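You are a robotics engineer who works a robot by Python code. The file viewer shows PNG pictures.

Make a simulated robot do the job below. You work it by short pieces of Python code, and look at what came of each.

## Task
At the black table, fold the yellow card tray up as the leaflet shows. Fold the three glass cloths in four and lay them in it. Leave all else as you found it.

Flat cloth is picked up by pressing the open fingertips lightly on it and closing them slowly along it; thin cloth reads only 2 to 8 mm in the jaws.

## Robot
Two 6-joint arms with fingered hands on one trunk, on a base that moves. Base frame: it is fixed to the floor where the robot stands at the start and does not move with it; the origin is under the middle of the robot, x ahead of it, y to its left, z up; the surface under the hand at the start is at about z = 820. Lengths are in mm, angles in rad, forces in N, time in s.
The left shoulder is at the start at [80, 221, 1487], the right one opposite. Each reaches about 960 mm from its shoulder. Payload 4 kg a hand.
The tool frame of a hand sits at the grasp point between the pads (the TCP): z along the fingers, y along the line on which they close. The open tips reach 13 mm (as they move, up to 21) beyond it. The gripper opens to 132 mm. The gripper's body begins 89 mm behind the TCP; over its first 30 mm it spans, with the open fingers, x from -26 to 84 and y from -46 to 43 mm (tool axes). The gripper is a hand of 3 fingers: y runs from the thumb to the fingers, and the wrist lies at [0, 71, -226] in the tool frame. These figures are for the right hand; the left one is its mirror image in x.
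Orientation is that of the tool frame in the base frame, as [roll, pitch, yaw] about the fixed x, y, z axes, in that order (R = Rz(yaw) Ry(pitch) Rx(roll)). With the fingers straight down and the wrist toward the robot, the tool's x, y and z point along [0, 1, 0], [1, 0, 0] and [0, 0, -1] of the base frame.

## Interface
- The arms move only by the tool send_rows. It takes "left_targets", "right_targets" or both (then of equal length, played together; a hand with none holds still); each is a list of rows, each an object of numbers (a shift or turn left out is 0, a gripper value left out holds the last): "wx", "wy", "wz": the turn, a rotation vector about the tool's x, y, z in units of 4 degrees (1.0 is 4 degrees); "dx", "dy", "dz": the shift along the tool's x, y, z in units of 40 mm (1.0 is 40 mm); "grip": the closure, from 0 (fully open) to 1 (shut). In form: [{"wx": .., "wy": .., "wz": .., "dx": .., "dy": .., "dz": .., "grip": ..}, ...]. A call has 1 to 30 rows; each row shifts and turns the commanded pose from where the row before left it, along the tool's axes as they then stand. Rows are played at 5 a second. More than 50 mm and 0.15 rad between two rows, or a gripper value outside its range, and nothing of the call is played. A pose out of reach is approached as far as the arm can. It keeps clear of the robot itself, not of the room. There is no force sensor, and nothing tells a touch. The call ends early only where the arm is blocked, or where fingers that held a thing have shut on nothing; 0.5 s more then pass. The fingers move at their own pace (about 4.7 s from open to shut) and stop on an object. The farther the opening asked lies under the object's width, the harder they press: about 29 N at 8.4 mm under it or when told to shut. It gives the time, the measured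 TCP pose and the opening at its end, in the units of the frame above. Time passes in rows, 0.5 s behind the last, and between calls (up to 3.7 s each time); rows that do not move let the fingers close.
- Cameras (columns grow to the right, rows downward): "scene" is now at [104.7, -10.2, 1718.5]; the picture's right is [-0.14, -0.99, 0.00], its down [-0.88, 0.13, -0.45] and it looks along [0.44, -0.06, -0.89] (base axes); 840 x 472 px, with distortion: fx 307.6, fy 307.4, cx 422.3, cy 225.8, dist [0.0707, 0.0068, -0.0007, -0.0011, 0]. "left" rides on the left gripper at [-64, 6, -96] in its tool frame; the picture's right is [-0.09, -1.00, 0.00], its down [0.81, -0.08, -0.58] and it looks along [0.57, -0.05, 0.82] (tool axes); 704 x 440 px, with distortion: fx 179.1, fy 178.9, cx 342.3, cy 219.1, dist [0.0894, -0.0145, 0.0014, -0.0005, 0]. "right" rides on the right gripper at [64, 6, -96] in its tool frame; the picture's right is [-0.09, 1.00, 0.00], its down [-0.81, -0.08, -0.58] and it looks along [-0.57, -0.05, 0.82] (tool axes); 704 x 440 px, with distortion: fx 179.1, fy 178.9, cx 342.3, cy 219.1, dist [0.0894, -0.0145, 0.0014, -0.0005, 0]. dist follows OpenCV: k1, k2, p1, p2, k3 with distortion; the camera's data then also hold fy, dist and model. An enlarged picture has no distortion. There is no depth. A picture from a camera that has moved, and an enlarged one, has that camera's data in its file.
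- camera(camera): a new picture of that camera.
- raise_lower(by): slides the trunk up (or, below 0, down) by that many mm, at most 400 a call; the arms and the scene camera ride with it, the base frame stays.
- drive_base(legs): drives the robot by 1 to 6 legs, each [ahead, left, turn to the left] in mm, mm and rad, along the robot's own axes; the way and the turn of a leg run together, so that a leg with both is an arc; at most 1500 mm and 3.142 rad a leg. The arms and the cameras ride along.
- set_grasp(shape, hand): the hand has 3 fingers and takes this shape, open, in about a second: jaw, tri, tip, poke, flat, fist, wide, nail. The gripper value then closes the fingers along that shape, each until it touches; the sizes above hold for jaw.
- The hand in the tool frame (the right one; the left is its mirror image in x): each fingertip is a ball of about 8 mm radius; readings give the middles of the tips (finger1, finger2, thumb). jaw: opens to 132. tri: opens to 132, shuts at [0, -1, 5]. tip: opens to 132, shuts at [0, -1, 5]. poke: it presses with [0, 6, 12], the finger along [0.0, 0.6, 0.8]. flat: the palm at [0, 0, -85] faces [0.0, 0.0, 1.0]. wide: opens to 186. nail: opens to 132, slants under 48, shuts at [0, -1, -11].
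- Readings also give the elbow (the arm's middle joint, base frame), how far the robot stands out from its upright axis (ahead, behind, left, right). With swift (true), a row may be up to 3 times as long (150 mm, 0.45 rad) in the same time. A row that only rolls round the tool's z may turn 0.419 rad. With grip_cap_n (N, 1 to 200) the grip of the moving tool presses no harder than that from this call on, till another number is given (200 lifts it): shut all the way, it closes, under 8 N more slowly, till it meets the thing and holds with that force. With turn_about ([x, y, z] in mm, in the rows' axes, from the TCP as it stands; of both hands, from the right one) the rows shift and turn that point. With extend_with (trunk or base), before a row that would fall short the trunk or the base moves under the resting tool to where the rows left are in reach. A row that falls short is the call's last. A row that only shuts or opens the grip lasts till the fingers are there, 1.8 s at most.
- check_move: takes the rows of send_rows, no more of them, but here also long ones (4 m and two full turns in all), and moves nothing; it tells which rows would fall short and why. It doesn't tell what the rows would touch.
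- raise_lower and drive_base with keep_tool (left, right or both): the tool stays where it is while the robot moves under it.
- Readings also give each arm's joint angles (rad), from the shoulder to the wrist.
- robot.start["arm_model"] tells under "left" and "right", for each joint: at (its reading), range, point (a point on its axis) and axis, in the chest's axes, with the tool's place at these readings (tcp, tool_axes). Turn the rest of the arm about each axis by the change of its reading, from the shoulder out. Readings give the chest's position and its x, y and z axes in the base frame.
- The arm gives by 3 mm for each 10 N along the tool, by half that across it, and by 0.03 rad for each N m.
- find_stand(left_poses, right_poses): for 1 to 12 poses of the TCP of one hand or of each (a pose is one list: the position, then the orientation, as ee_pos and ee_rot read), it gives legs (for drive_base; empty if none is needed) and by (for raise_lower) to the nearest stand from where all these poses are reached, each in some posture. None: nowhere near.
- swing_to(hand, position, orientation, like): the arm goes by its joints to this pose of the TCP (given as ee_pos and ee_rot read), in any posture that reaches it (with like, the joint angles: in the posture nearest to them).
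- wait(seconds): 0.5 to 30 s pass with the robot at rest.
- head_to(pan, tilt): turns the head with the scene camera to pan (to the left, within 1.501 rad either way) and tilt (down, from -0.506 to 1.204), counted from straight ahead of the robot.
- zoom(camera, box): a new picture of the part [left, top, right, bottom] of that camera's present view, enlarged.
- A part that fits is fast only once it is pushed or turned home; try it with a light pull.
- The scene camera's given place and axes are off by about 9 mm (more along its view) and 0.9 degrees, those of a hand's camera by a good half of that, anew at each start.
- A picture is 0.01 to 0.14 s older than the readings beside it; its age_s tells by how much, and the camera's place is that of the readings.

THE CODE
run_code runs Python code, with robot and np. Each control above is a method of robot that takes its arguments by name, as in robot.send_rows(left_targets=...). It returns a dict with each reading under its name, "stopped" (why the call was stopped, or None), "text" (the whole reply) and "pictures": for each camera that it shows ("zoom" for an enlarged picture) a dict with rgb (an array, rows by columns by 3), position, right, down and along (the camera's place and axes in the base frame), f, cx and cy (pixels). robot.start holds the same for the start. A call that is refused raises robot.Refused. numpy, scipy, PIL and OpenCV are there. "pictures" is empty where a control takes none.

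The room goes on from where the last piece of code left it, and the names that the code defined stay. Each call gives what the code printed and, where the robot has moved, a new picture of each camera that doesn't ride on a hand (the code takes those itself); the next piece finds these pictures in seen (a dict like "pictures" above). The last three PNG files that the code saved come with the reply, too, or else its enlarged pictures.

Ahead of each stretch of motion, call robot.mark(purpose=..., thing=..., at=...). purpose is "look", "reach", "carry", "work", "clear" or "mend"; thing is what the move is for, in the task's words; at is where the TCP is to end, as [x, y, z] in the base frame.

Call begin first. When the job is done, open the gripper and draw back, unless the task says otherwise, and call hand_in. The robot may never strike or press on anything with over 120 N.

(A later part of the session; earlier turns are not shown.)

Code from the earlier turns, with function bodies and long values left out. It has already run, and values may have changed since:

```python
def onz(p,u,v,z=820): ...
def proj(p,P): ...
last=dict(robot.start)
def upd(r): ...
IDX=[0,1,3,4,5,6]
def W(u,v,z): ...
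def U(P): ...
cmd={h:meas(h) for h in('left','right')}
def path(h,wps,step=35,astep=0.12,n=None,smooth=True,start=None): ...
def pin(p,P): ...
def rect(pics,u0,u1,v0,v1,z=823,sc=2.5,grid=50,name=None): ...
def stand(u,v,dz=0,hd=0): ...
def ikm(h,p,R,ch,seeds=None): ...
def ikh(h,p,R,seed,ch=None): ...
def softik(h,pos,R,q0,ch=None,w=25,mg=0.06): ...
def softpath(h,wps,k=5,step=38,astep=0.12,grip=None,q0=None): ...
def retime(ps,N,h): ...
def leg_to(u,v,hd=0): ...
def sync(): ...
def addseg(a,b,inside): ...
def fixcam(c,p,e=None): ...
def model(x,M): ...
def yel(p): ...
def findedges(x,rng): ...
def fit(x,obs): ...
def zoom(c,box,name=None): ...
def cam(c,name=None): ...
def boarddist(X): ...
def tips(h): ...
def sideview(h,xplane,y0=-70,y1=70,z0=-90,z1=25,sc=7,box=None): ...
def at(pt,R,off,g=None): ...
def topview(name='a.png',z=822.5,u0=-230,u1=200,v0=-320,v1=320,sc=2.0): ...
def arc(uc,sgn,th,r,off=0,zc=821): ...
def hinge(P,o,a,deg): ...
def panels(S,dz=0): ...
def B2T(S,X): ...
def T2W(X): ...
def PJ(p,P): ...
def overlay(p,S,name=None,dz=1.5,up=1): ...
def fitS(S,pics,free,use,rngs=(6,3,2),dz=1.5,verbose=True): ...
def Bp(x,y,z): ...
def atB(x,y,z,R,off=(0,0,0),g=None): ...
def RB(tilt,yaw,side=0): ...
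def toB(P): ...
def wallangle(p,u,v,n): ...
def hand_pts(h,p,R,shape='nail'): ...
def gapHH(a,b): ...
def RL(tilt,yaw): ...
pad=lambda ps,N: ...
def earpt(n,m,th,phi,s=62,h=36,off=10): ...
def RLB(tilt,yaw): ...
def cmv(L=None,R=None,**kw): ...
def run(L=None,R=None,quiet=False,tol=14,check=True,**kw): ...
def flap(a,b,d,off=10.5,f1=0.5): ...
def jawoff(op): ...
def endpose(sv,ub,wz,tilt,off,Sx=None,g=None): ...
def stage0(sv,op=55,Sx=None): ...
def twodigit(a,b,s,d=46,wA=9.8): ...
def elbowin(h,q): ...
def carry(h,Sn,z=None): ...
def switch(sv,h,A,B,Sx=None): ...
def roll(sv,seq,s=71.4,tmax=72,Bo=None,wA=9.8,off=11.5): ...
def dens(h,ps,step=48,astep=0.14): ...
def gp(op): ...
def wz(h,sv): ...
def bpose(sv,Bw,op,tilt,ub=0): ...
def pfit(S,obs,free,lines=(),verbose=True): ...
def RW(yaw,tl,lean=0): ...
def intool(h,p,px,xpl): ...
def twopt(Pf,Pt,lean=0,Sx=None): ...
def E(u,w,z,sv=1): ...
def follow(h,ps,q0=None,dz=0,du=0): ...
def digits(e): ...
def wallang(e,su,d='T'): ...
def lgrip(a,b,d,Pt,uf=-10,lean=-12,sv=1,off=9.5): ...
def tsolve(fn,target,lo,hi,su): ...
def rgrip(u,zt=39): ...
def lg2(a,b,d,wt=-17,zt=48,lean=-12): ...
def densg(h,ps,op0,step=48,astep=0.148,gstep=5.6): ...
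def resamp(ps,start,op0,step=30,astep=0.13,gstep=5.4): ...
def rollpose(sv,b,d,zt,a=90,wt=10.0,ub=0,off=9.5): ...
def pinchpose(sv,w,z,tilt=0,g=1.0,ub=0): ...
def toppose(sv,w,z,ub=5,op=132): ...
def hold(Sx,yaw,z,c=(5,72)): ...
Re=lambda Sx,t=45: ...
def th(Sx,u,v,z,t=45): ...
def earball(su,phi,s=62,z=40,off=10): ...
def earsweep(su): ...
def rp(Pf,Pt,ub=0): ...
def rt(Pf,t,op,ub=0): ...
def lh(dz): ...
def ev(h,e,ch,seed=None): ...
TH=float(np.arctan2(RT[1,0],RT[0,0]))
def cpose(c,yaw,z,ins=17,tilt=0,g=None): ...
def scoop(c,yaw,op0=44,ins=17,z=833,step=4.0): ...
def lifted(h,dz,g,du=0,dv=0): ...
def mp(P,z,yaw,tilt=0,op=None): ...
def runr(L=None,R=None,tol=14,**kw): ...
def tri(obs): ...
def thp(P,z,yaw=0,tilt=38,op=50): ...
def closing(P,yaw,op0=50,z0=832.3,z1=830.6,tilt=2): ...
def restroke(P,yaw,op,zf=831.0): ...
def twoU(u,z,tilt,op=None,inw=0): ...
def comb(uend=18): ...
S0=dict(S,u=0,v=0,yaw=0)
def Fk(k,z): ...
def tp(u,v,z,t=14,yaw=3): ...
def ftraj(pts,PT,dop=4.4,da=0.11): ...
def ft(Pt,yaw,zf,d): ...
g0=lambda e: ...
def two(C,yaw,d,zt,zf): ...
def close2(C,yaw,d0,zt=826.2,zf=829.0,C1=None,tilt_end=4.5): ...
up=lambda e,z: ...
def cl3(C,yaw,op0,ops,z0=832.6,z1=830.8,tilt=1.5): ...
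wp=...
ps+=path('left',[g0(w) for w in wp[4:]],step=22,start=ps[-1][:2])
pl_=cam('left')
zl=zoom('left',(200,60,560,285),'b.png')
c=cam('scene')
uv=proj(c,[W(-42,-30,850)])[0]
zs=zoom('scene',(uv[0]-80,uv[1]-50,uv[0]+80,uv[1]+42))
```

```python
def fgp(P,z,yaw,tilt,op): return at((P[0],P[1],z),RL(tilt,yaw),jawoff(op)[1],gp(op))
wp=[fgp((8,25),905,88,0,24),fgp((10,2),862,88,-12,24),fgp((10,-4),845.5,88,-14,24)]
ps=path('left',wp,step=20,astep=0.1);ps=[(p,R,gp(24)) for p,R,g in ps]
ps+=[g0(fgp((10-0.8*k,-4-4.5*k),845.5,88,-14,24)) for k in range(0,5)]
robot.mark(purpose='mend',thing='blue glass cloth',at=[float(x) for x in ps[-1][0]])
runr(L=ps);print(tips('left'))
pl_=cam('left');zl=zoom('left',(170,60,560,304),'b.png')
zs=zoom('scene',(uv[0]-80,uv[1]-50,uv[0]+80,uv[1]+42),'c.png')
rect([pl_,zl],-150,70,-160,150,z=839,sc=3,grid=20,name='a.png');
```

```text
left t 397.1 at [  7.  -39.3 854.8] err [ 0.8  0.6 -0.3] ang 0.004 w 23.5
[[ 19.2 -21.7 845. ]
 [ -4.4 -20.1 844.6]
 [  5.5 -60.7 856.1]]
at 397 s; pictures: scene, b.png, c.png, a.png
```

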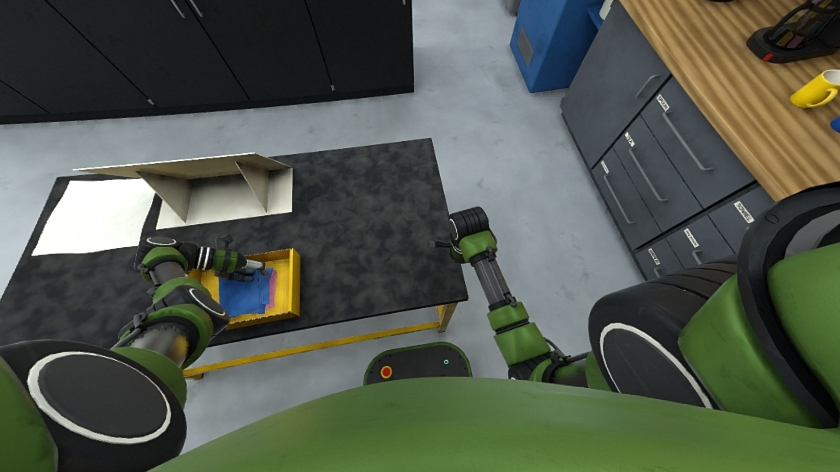

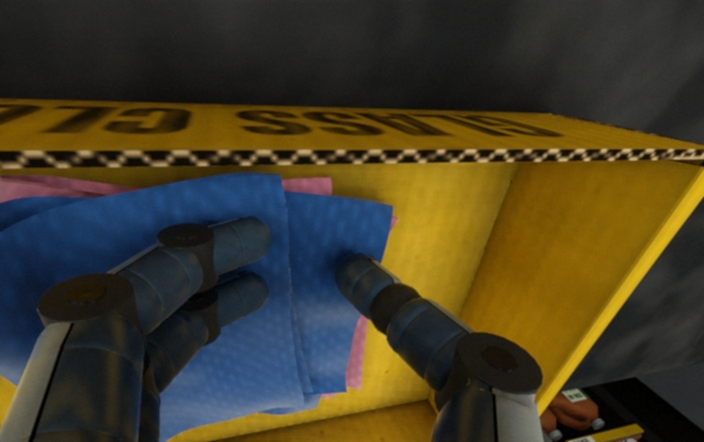

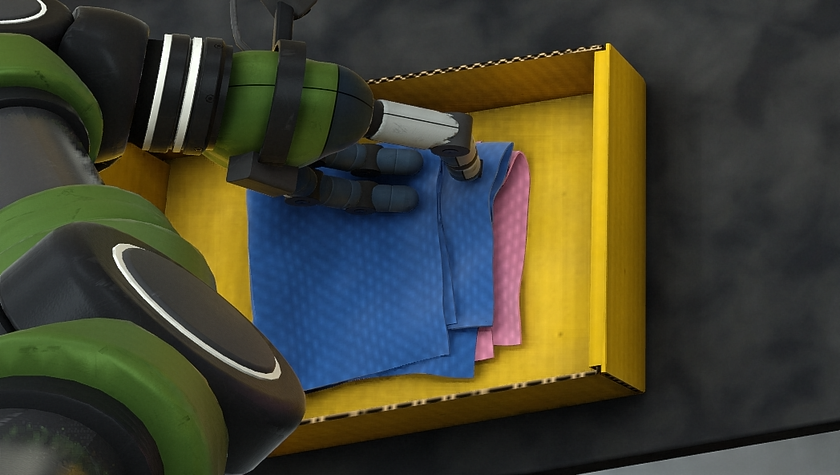

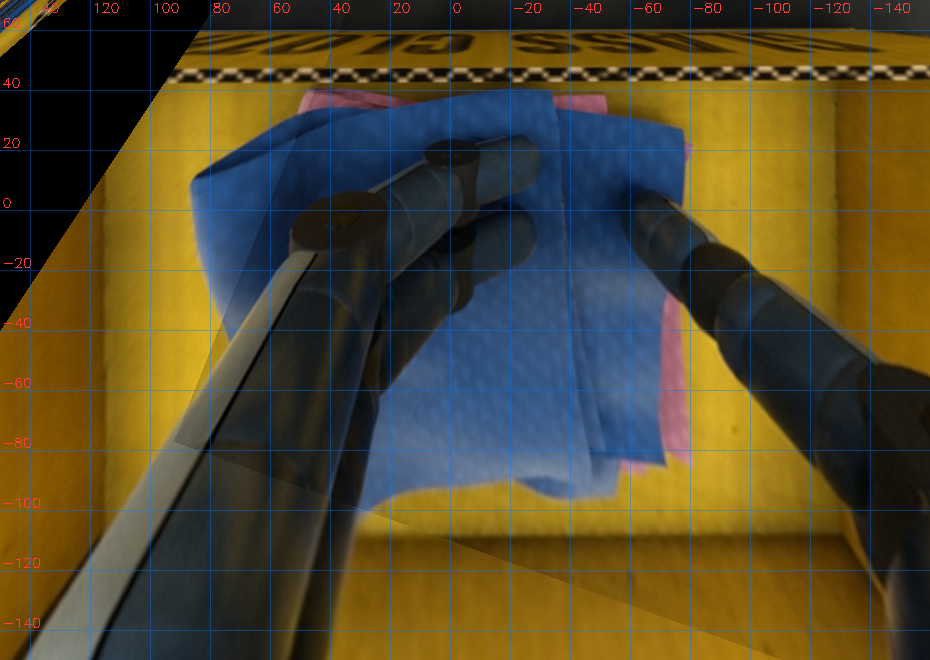

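```python
ps=[g0(fgp((7,-20),842.3,88,-14,24))]+[g0(fgp((7-0.8*k,-20-3.5*k),842.3,88,-14,24)) for k in range(0,4)]
runr(L=ps);print(tips('left'))
pl_=cam('left');zl=zoom('left',(170,60,560,304),'b.png')
zs=zoom('scene',(uv[0]-80,uv[1]-50,uv[0]+80,uv[1]+42),'c.png')
rect([pl_,zl],-150,70,-160,150,z=837,sc=3,grid=20,name='a.png');
```

```text
left t 398.7 at [  4.8 -47.7 851.5] err [ 0.8  0.7 -0.4] ang 0.004 w 23.5
[[ 17.1 -30.1 841.7]
 [ -6.6 -28.5 841.3]
 [  3.3 -69.1 852.8]]
at 399 s; pictures: scene, b.png, c.png, a.png
```

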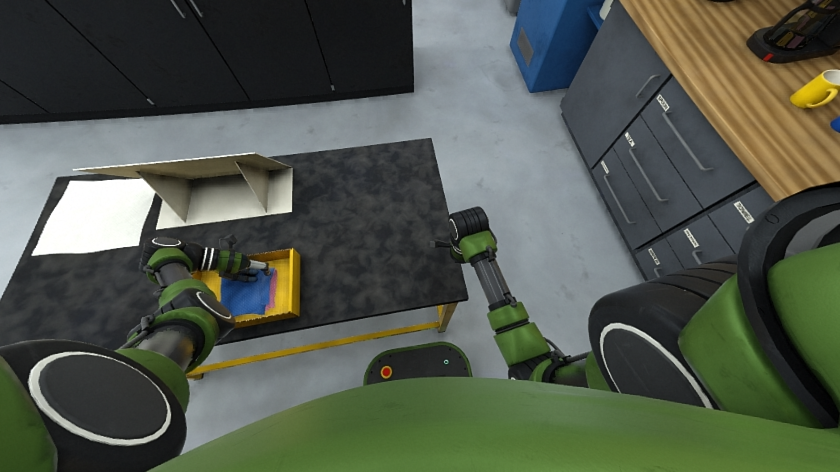

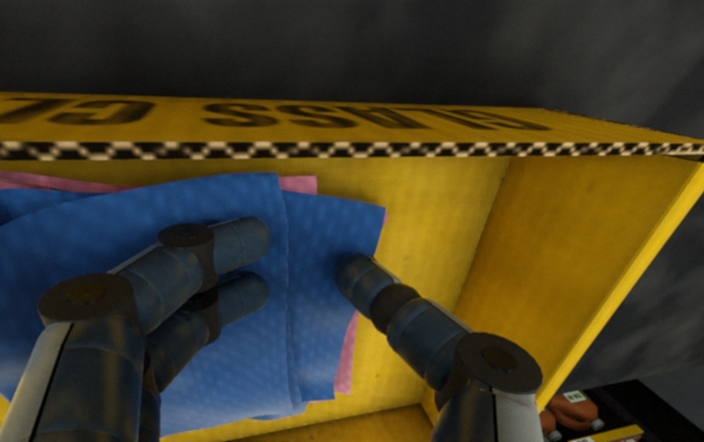

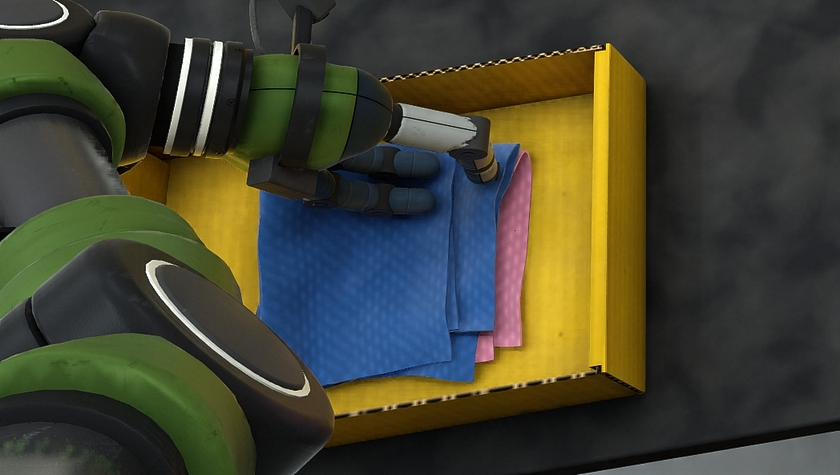

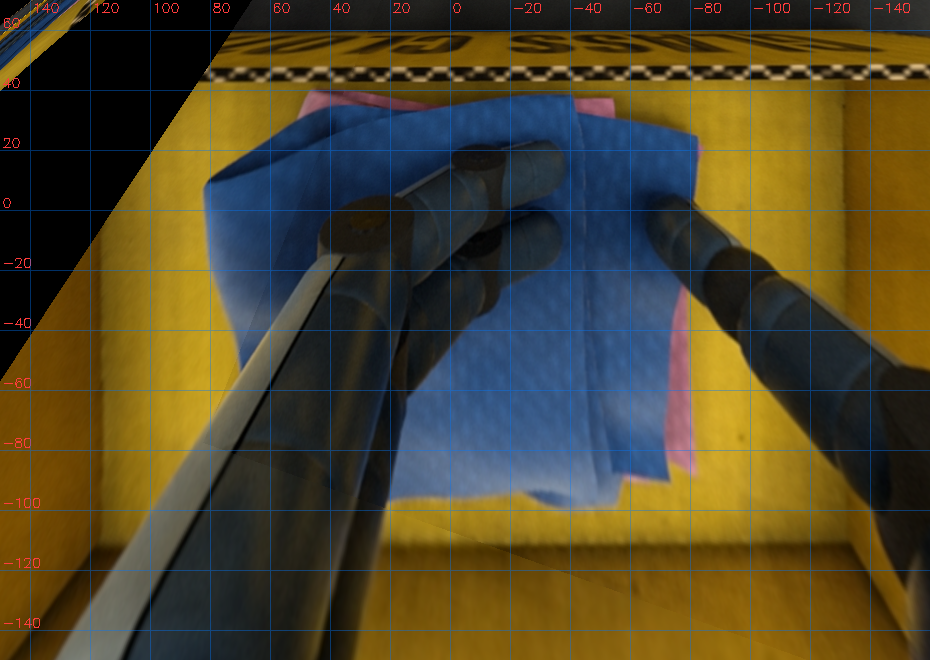

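```python
PT=(3,-74,835.3)
a0=ft((3,-70,850),88,853,46);a1=ft((3,-74,847),88,853,62);a2=ft((3,-74,841),88,847,67);a3=ft(PT,88,841.8,67)
ps=path('left',[a0,a1,a2,a3],n=8);ps=[(p,R,a3[2]) for p,R,g in ps]+[a3]
ps+=[ft(PT,88,841.8,d) for d in(63.5,60,56.5,53,49.5,46,42.5)]
robot.mark(purpose='mend',thing='blue glass cloth',at=[float(x) for x in ps[-1][0]])
runr(L=ps);print(tips('left'))
pl_=cam('left');zl=zoom('left',(170,60,560,304),'b.png')
zs=zoom('scene',(uv[0]-80,uv[1]-50,uv[0]+80,uv[1]+42),'c.png')
rect([pl_,zl],-150,70,-160,150,z=837,sc=3,grid=20,name='a.png');
```

```text
left t 402.5 at [  4.  -53.4 843.8] err [ 0.3 -0.1  0.2] ang 0.008 w 21.6
[[ 16.8 -37.3 842. ]
 [ -7.2 -35.7 842.4]
 [  3.6 -68.5 839.4]]
at 403 s; pictures: scene, b.png, c.png, a.png
```

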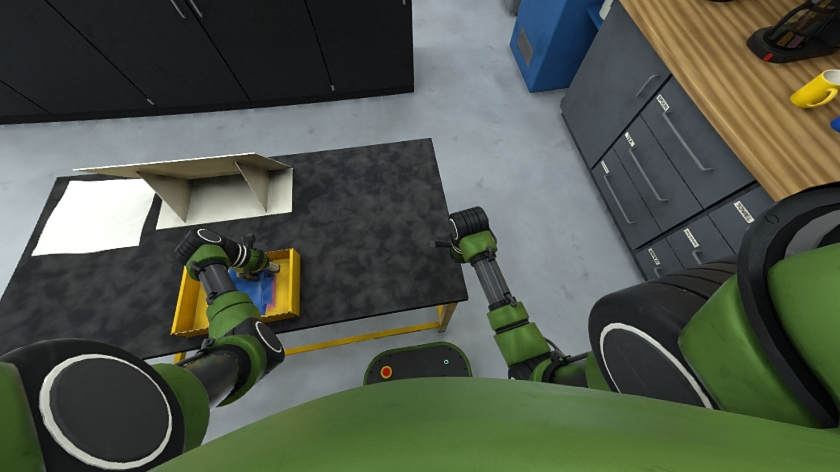

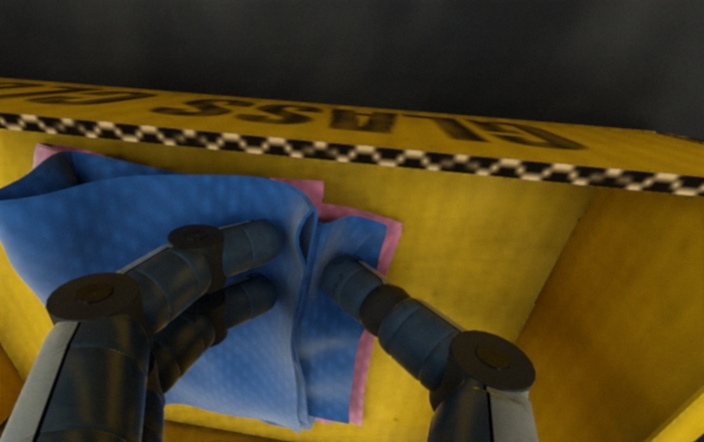

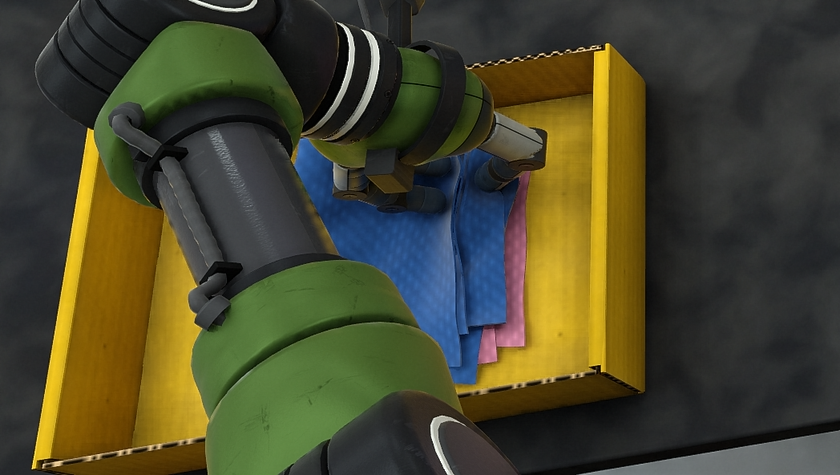

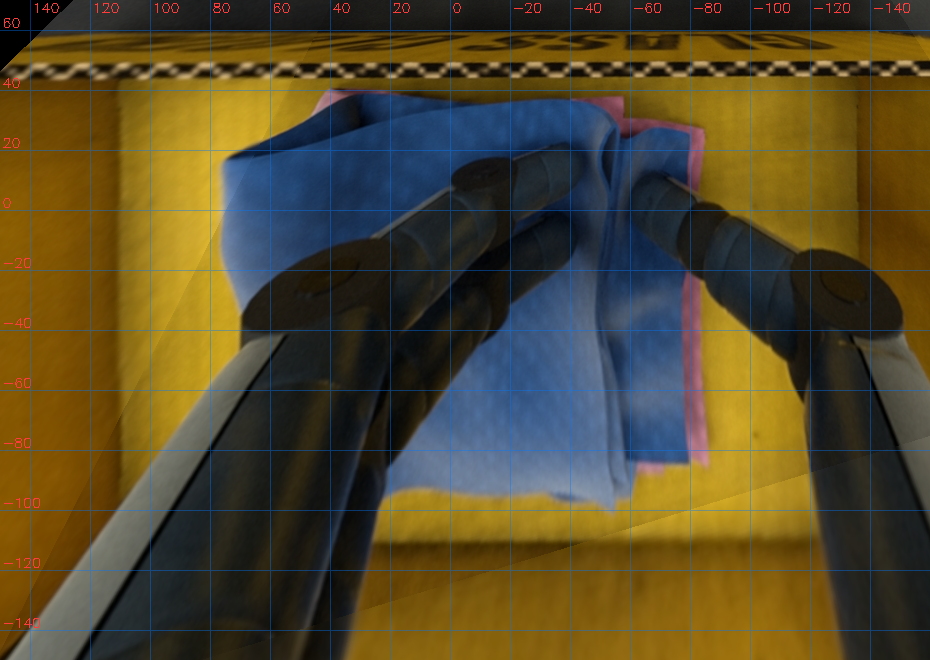

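```python
PFp=np.array([4.5,-34,842.0])
ps=[twopt(PFp,(3,v,z),0,S0) for v,z in[(-79,835.8),(-83.5,836.3),(-88,837.5),(-92,842)]]
e=ps[-1];ps+=path('left',[up(e,14),mp((0,-40),900,88,8),mp((-5,10),965,84,18)],step=22,start=e[:2])
robot.mark(purpose='clear',thing='blue glass cloth',at=[float(x) for x in ps[-1][0]])
runr(L=ps);print(tips('left'))
pl_=cam('left');zl=zoom('left',(170,60,560,304),'b.png')
zs=zoom('scene',(uv[0]-80,uv[1]-50,uv[0]+80,uv[1]+42),'c.png')
rect([pl_,zl],-150,70,-160,150,z=839,sc=3,grid=20,name='a.png');
```

```text
left t 405.4 at [ -5.   10.4 964.7] err [-0.   0.4 -0.3] ang 0.002 w 42.2
[[  9.5  38.  968.3]
 [-14.6  39.3 968.9]
 [ -8.  -17.  951.6]]
at 405 s; pictures: scene, b.png, c.png, a.png
```

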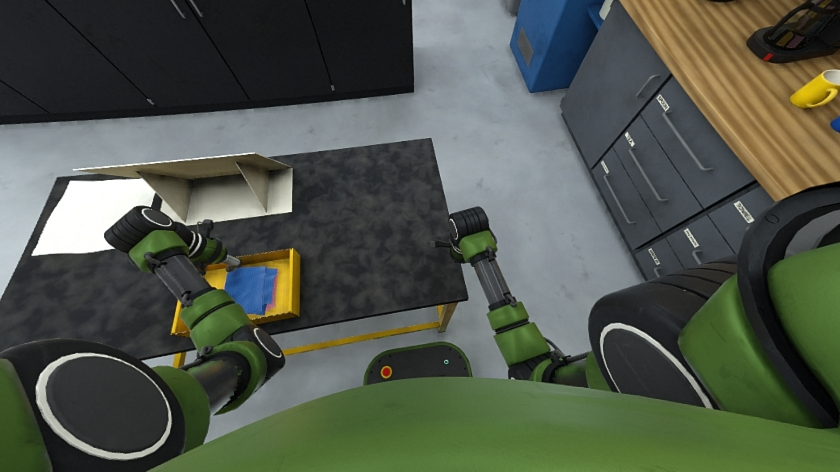

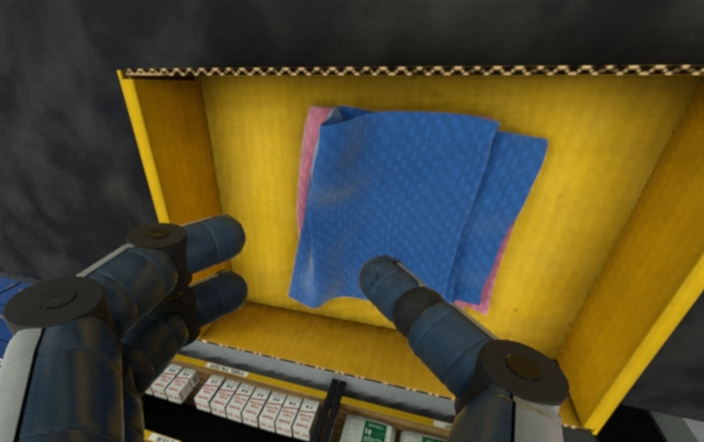

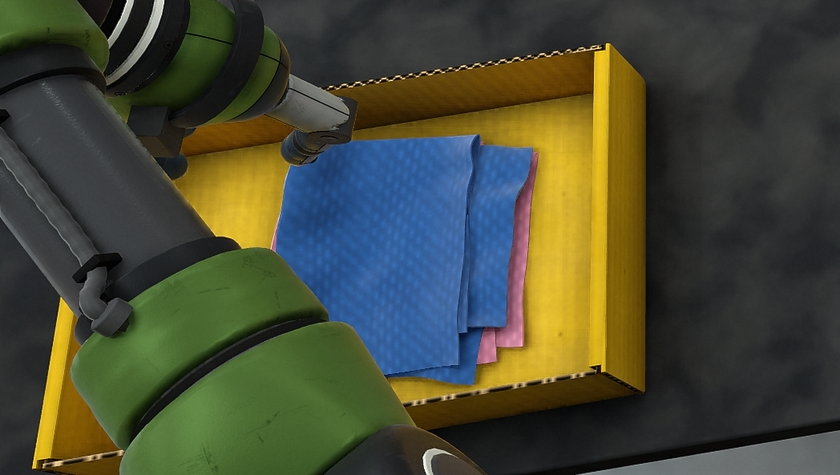

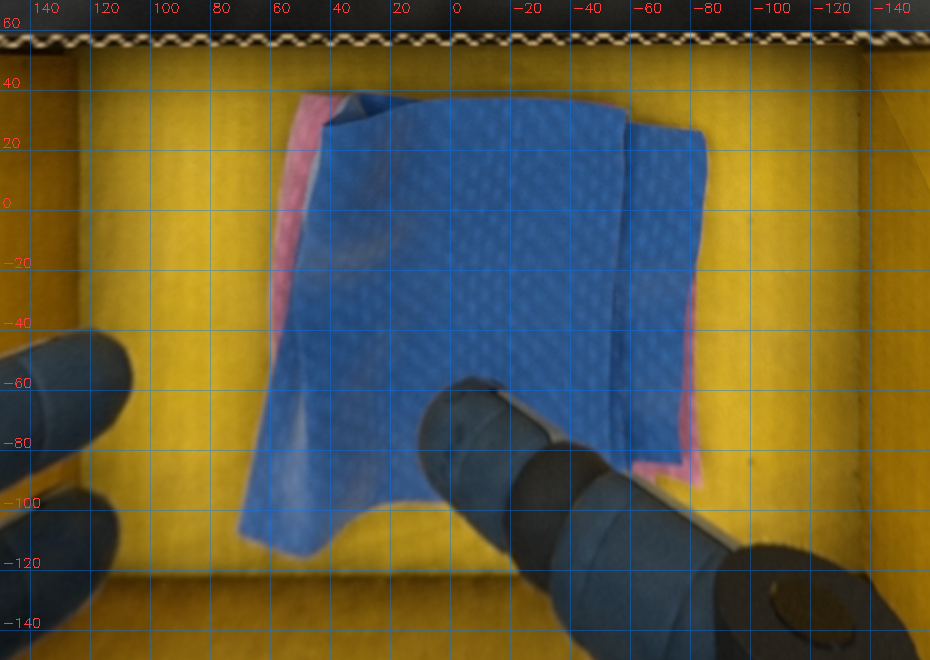

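```python
eL=mp((85,-365),955,0,42,50);eR=mp((85,-575),955,0,42,50)
pl=path('left',[mp((30,-160),975,45,30,50),eL],step=38,astep=0.13);pr=path('right',[eR],n=len(pl))
for h,ps in(('left',pl),('right',pr)):
    q,w,mm=follow(h,ps);print(np.round(q[IDX],2),round(w,2),np.round(mm,2))
g=min(gapHH(hand_pts('left',a[0],a[1],'jaw'),hand_pts('right',b[0],b[1],'jaw')) for a,b in zip(pl,pr));print(g,len(pl),cmv(pl,pr));assert g>15
robot.mark(purpose='reach',thing='white glass cloth',at=[float(x) for x in W(85,570,955)])
runr(L=pl,R=pr)
r=upd(robot.drive_base(legs=[leg_to(-455,463,0)]));sync();print(r['stopped'])
x,y,th=last['robot x, y, heading'];P=U(np.array([x,y,0.]));ru,rv_,hd=P[0],P[1],np.degrees(th-TH);print(ru,rv_,hd,U(cmd['left'][0]),U(cmd['right'][0]))
topview('a.png',821,100,520,250,680,2.0);
```

```text
[-0.3  0.   1.7 -0.  -1.7  0.3] 0.0 [1.3 1.1 0.8 2.6 0.  2.1]
[-0.3  0.   1.7 -0.  -1.6  0.3] 0.0 [1.6 1.  0.8 2.8 0.3 2.7]
38.0 12 (True, 'every row is in reach')
left t 409.0 at [  85.1 -364.2  954.5] err [ 0.1  0.8 -0.5] ang 0.005 w 49.9
right t 409.0 at [  85.  -574.4  955.1] err [-0.   0.6  0.1] ang 0.003 w 49.1
None
-463.1580461713191 459.2104512000825 1.2008746983407248 [ 77.6 589.3 954.1] [ 86.6 379.2 955.2]
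at 414 s; pictures: scene, a.png
```

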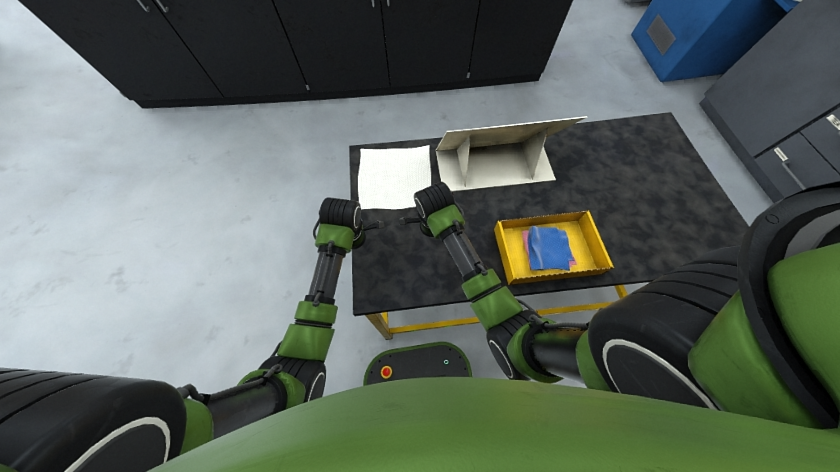

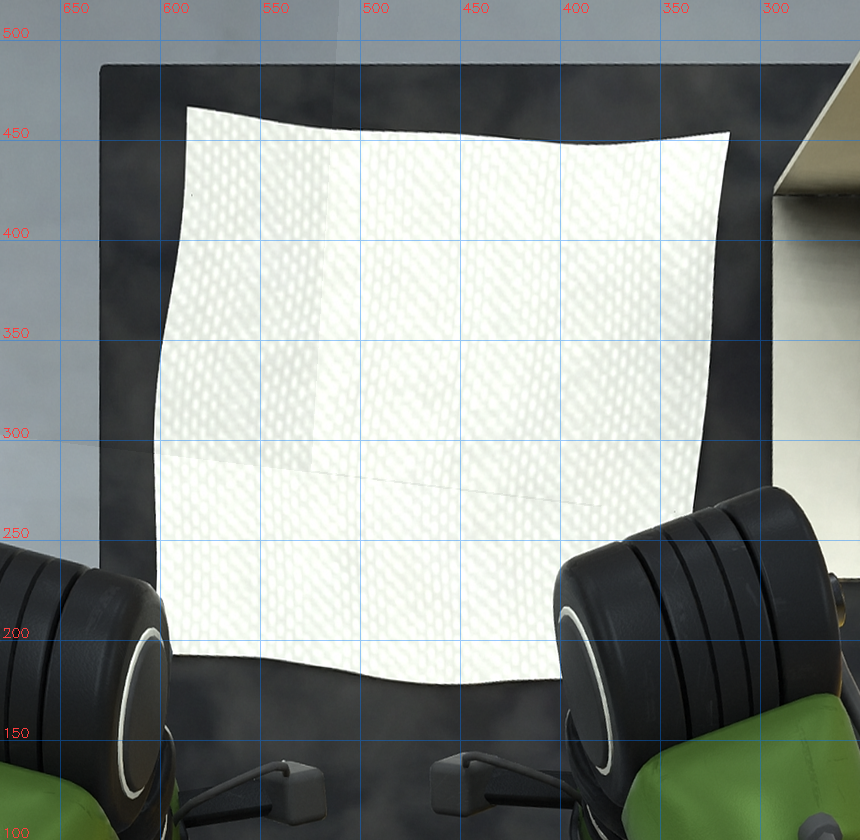

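```python
TL=np.array([209,566.]);TR=np.array([198,372.])
def appr(h,T): return path(h,[thp(T+(-18,0),868,0,45,50),thp(T,838,0,45,50),thp(T,826,0,45,50)],n=8)
pl=appr('left',TL);pr=appr('right',TR)
EL=np.array([-88,560.]);ER=np.array([-88,366.])
ss=np.linspace(0,1,14)[1:];ss=ss*ss*(3-2*ss)*0.6+0.4*ss
dl=[pl[-1]]+[thp(TL+(EL-TL)*s,826,0,45-17*s,50) for s in ss];dr=[pr[-1]]+[thp(TR+(ER-TR)*s,826,0,45-17*s,50) for s in ss]
for h,ps in(('left',pl),('right',pr),('left',pl+dl),('right',pr+dr)):
    q,w,mm=follow(h,ps);print(np.round(q[IDX],2),round(w,2),np.round(mm,2))
b=min((boarddist(X)-r).min() for X,r in[hand_pts('right',p,R,'jaw') for p,R,g in pr]);print('board',b)
print(min(gapHH(hand_pts('left',a[0],a[1],'jaw'),hand_pts('right',b[0],b[1],'jaw')) for a,b in zip(pl+dl,pr+dr)),cmv(pl+dl,pr+dr))
```

```text
[-0.2  0.6  0.5 -0.  -1.   0.2] 0.0 [1.6 1.2 0.5 2.8 0.4 2.7]
[-0.2  0.5  0.7 -0.  -1.1  0.3] 0.0 [1.6 1.2 0.7 2.8 0.4 2.7]
[-0.4 -0.1  1.6  0.1 -1.6  0.4] 0.0 [1.4 1.  0.5 2.8 0.4 2.6]
[-0.4 -0.2  1.6  0.1 -1.6  0.4] 0.0 [1.5 1.  0.7 2.8 0.4 2.6]
board 88.80457807420973
22.000000000000057 (True, 'every row is in reach')
at 414 s; pictures: scene
```

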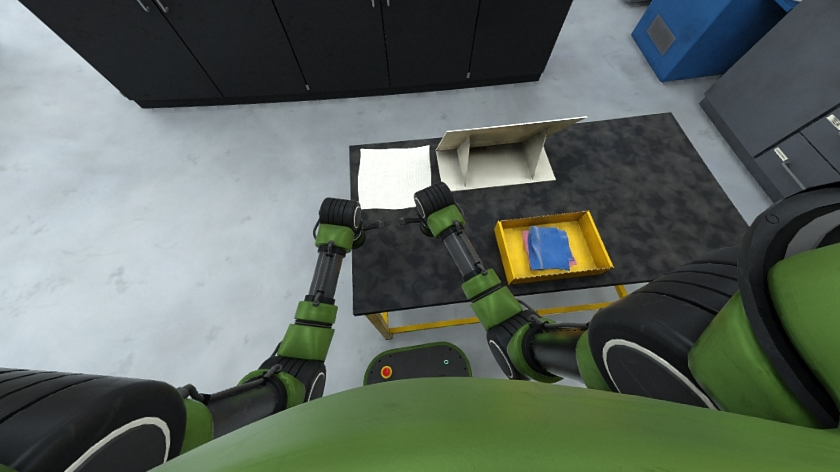

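```python
robot.mark(purpose='reach',thing='white glass cloth',at=[float(x) for x in pr[-1][0]])
runr(L=pl,R=pr);print(tips('left')[2],tips('right')[2])
cam('left','b.png');cam('right','c.png')
okz=tips('left')[2][2]<833 and tips('right')[2][2]<833
robot.mark(purpose='carry',thing='white glass cloth',at=[float(x) for x in dr[-1][0]])
runr(L=dl[1:],R=dr[1:]);print(tips('left')[2],tips('right')[2])
topview('a.png',821,-190,250,250,680,2.0);cam('left','b.png');cam('right','c.png');
```

```text
left t 416.0 at [230.3 564.1 854.4] err [ 0.6 -1.9  1.4] ang 0.004 w 48.4
right t 416.0 at [219.3 370.3 854.4] err [ 0.7 -1.7  1.4] ang 0.007 w 47.1
[211.3 564.1 829.9] [200.4 370.4 829.2]
left t 419.3 at [-58.2 556.8 850.6] err [ 2.2 -3.2  4.8] ang 0.005 w 49.1
right t 419.3 at [-58.1 364.9 849.9] err [ 2.2 -1.1  4.1] ang 0.007 w 47.5
[-87.1 556.3 831.2] [-85.7 365.  829.9]
at 419 s; pictures: scene, a.png, b.png, c.png
```

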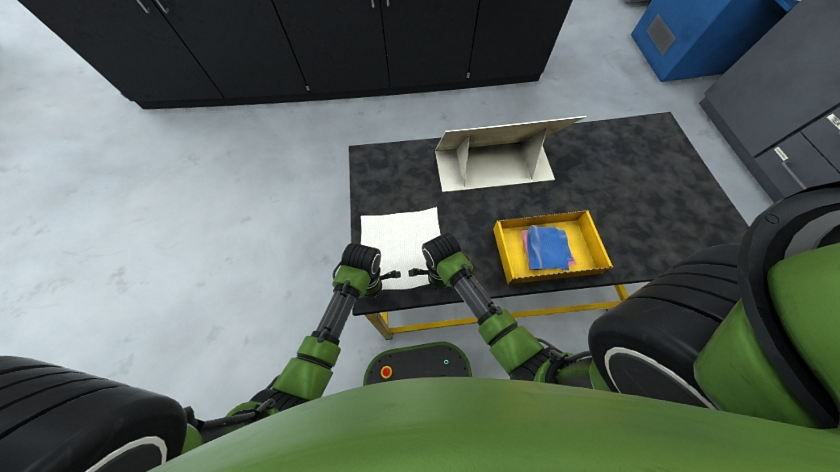

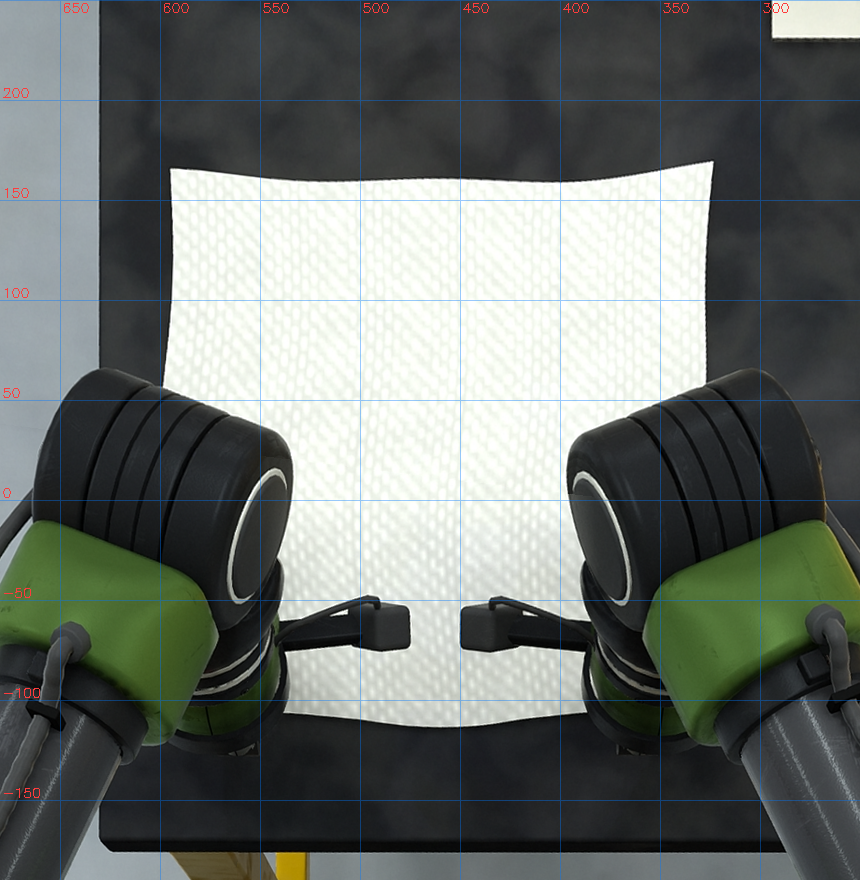

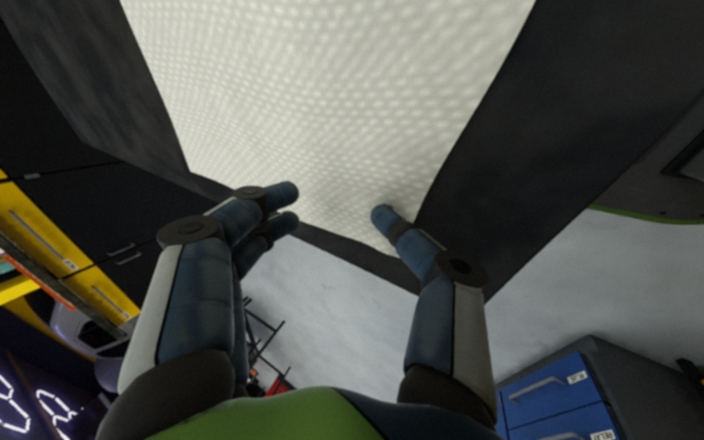

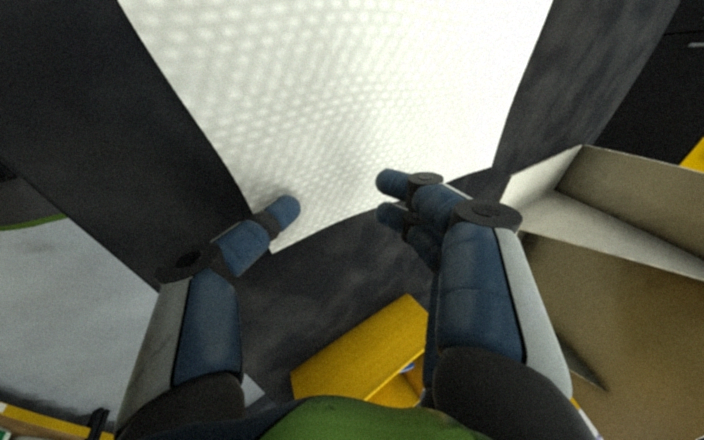

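```python
PL=(25,569);PR=(26,356);YW=0
ops=[50,46.5,43,39.5,36,32.5,29]
def appr2(h,P,t,z0): return path(h,[g0(thp((-85,U(cmd[h][0])[1]),840,0,27,50)),mp((-5,P[1]),862,0,14),mp(P,843,0,t+2),mp(P,z0,0,t)],n=10)
pl=appr2('left',PL,3.2,832.0)+cl3(PL,0,50,ops,832.0,830.3,3.2);pr=appr2('right',PR,2.8,831.6)+cl3(PR,0,50,ops,831.6,829.9,2.8)
for h,ps in(('left',pl),('right',pr)):
    q,w,mm=follow(h,ps);print(np.round(q[IDX],2),round(w,2),np.round(mm,2))
robot.mark(purpose='reach',thing='white glass cloth',at=[float(x) for x in pr[-1][0]])
runr(L=pl,R=pr);print(tips('left'),tips('right'))
topview('a.png',821,-190,250,250,680,2.0);cam('left','b.png');cam('right','c.png');
```

```text
[-0.2  0.4  0.8  0.1 -1.9  0.2] 0.0 [1.5 1.  0.8 2.7 0.1 2.6]
[-0.2  0.4  0.9  0.1 -1.9  0.2] 0.0 [1.5 1.  0.8 2.7 0.1 2.6]
left t 425.0 at [ 25.7 566.3 835.2] err [ 0.7 -2.7  4.1] ang 0.004 w 28.2
right t 425.0 at [ 27.3 354.3 833.5] err [ 1.3 -1.7  2.8] ang 0.002 w 21.8
[[ 47.9 554.7 831.2]
 [ 47.4 578.5 831.5]
 [  4.9 565.8 830.6]] [[ 42.9 366.3 830. ]
 [ 45.7 341.9 830.6]
 [ 12.3 353.8 830.1]]
at 425 s; pictures: scene, a.png, b.png, c.png
```

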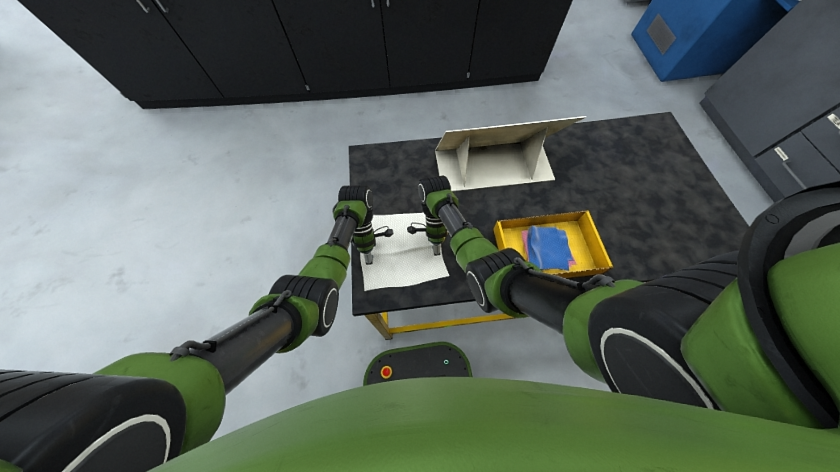

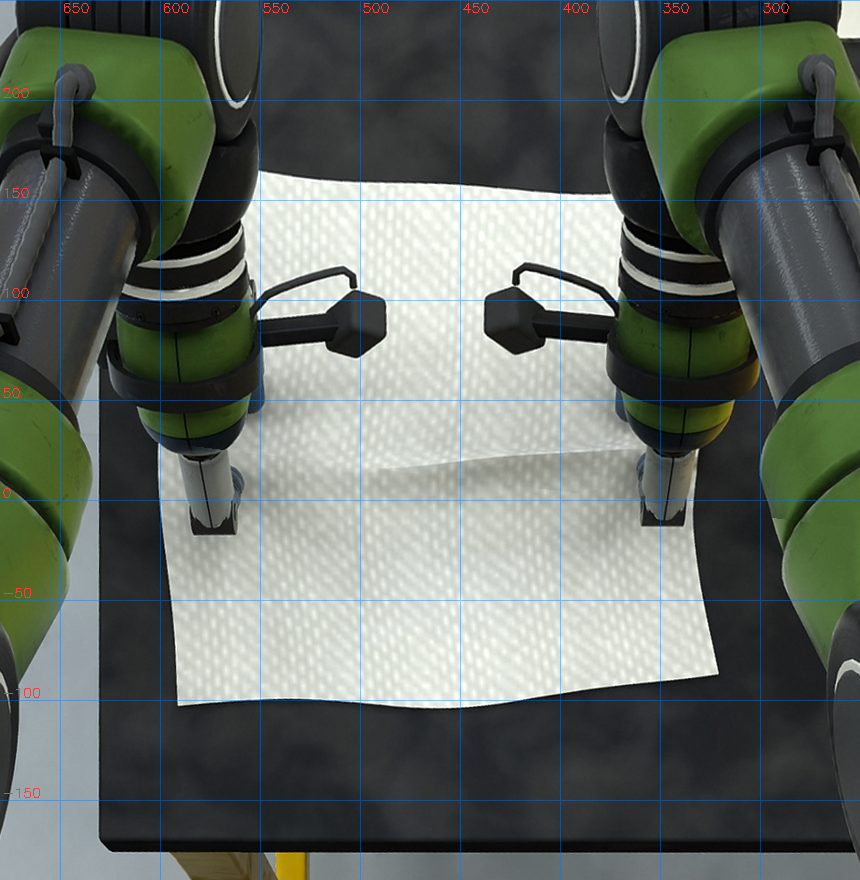

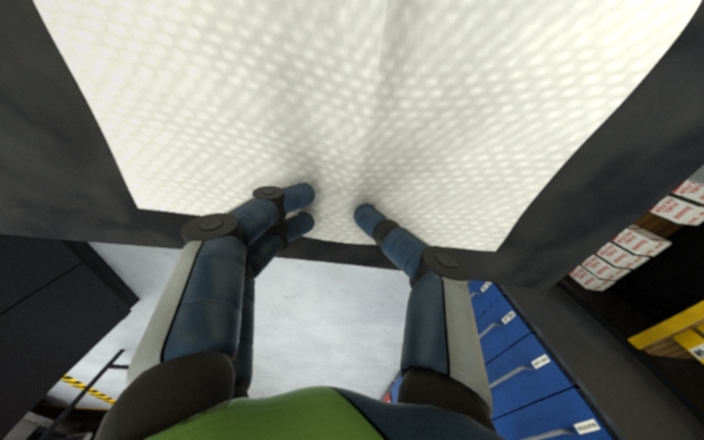

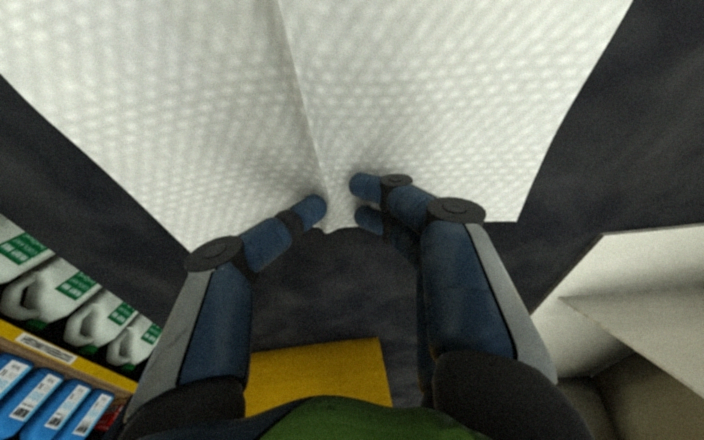

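```python
pr=cl3(PR,0,50,[25,21,17,13,8,0,0,0],831.6,829.9,2.8)
pl=[mp(PL,z,0,3,54) for z in(837,841,842,842,842,842,842,842)]
robot.mark(purpose='reach',thing='white glass cloth',at=[float(x) for x in pr[-1][0]])
runr(L=pl,R=pr);print(tips('left'),tips('right'))
topview('a.png',821,-190,250,250,680,2.0);pl_=cam('left');pr_=cam('right')
rect([pl_],-130,190,450,640,z=821,sc=2.5,grid=20,name='b.png');rect([pr_],-130,190,290,480,z=821,sc=2.5,grid=20,name='c.png');
```

```text
left t 427.2 at [ 25.1 566.7 843. ] err [ 0.1 -2.3  1. ] ang 0.003 w 53.2
right t 427.2 at [ 26.7 354.6 831.6] err [ 0.7 -1.4  1.7] ang 0.002 w 9.7
[[ 60.2 554.4 839.1]
 [ 58.8 579.1 838.7]
 [-11.2 567.3 836.9]] [[ 30.9 366.9 831.2]
 [ 33.1 342.5 830.1]
 [ 24.  355.3 833.1]]
at 427 s; pictures: scene, a.png, b.png, c.png
```

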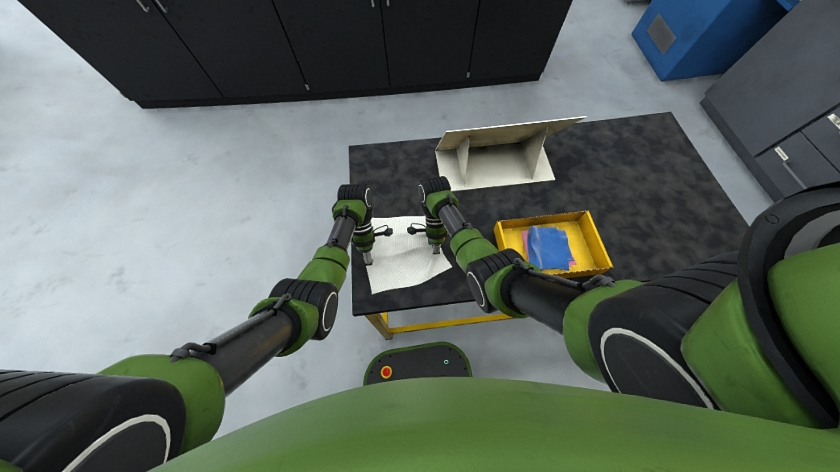

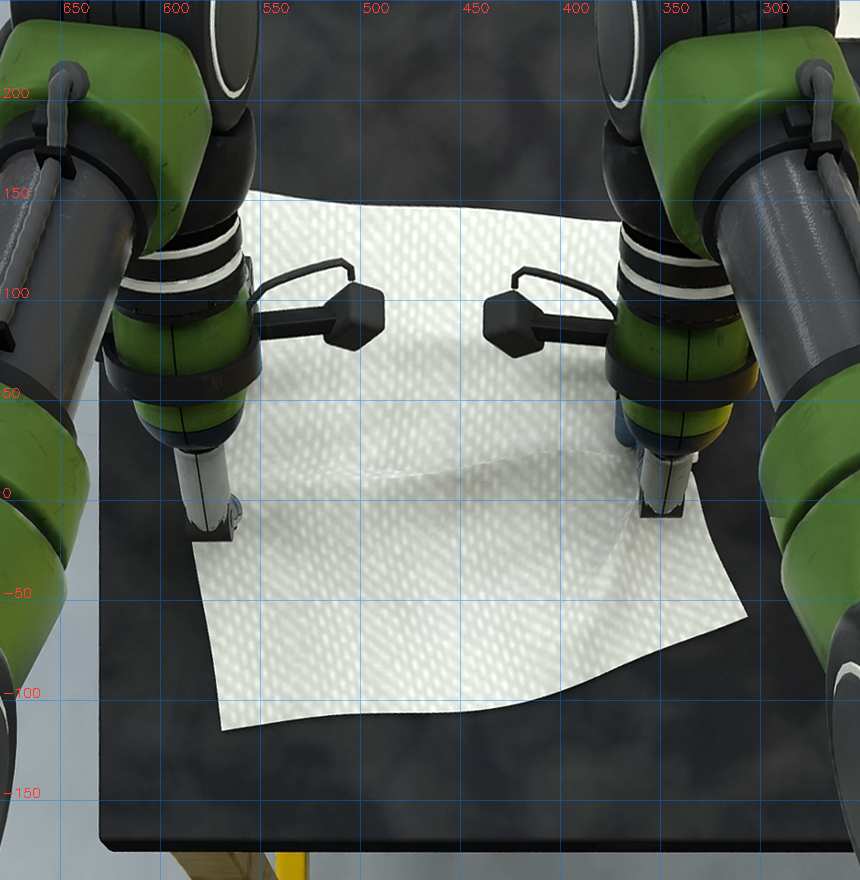

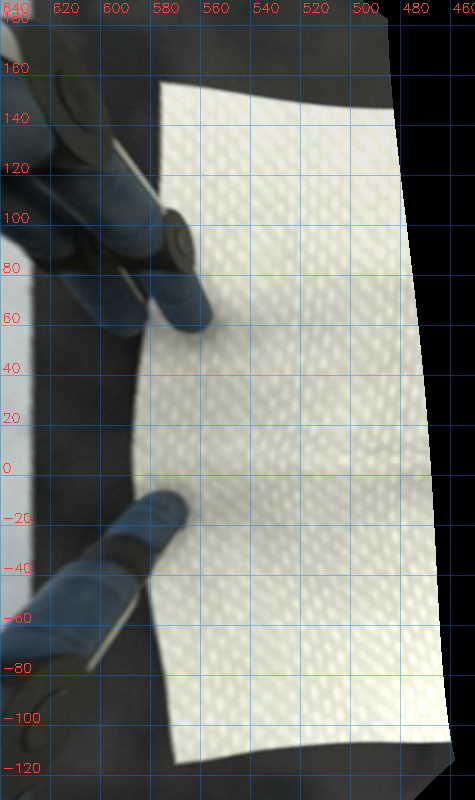

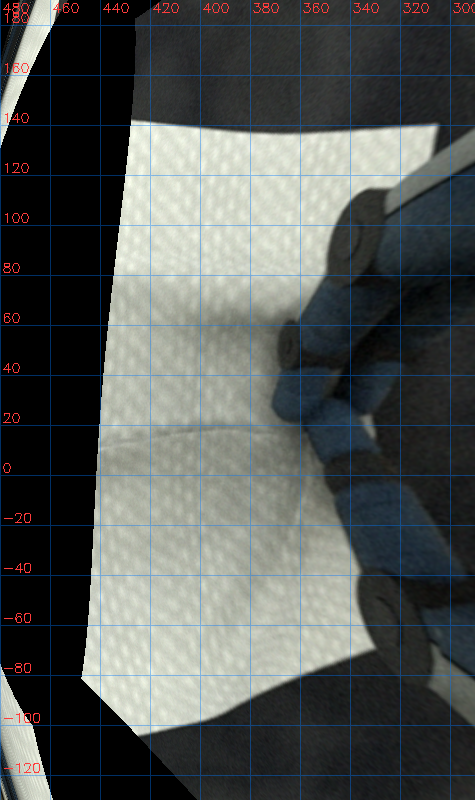

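```python
PL=(17,554)
pl=path('left',[mp(PL,839,0,3,54),mp(PL,833.2,0,2.8,54)],n=3)+cl3(PL,0,54,[54,50.5,47,43.5,40,36.5,33],833.2,831.4,2.8)
assert min(gapHH(hand_pts('left',a[0],a[1],'jaw'),hand_pts('right',*cmd['right'],'jaw')) for a in pl)>15
robot.mark(purpose='reach',thing='white glass cloth',at=[float(x) for x in pl[-1][0]])
runr(L=pl);print(tips('left'))
topview('a.png',821,-190,250,250,680,2.0);pl_=cam('left','c.png')
rect([pl_],-130,190,450,640,z=821,sc=2.5,grid=20,name='b.png');
```

```text
left t 430.7 at [ 18.  551.5 835.6] err [ 1.  -2.5  3.3] ang 0.003 w 31.7
[[ 42.2 539.  831.9]
 [ 42.1 563.5 831.9]
 [ -5.7 551.3 830.5]]
at 431 s; pictures: scene, a.png, c.png, b.png
```

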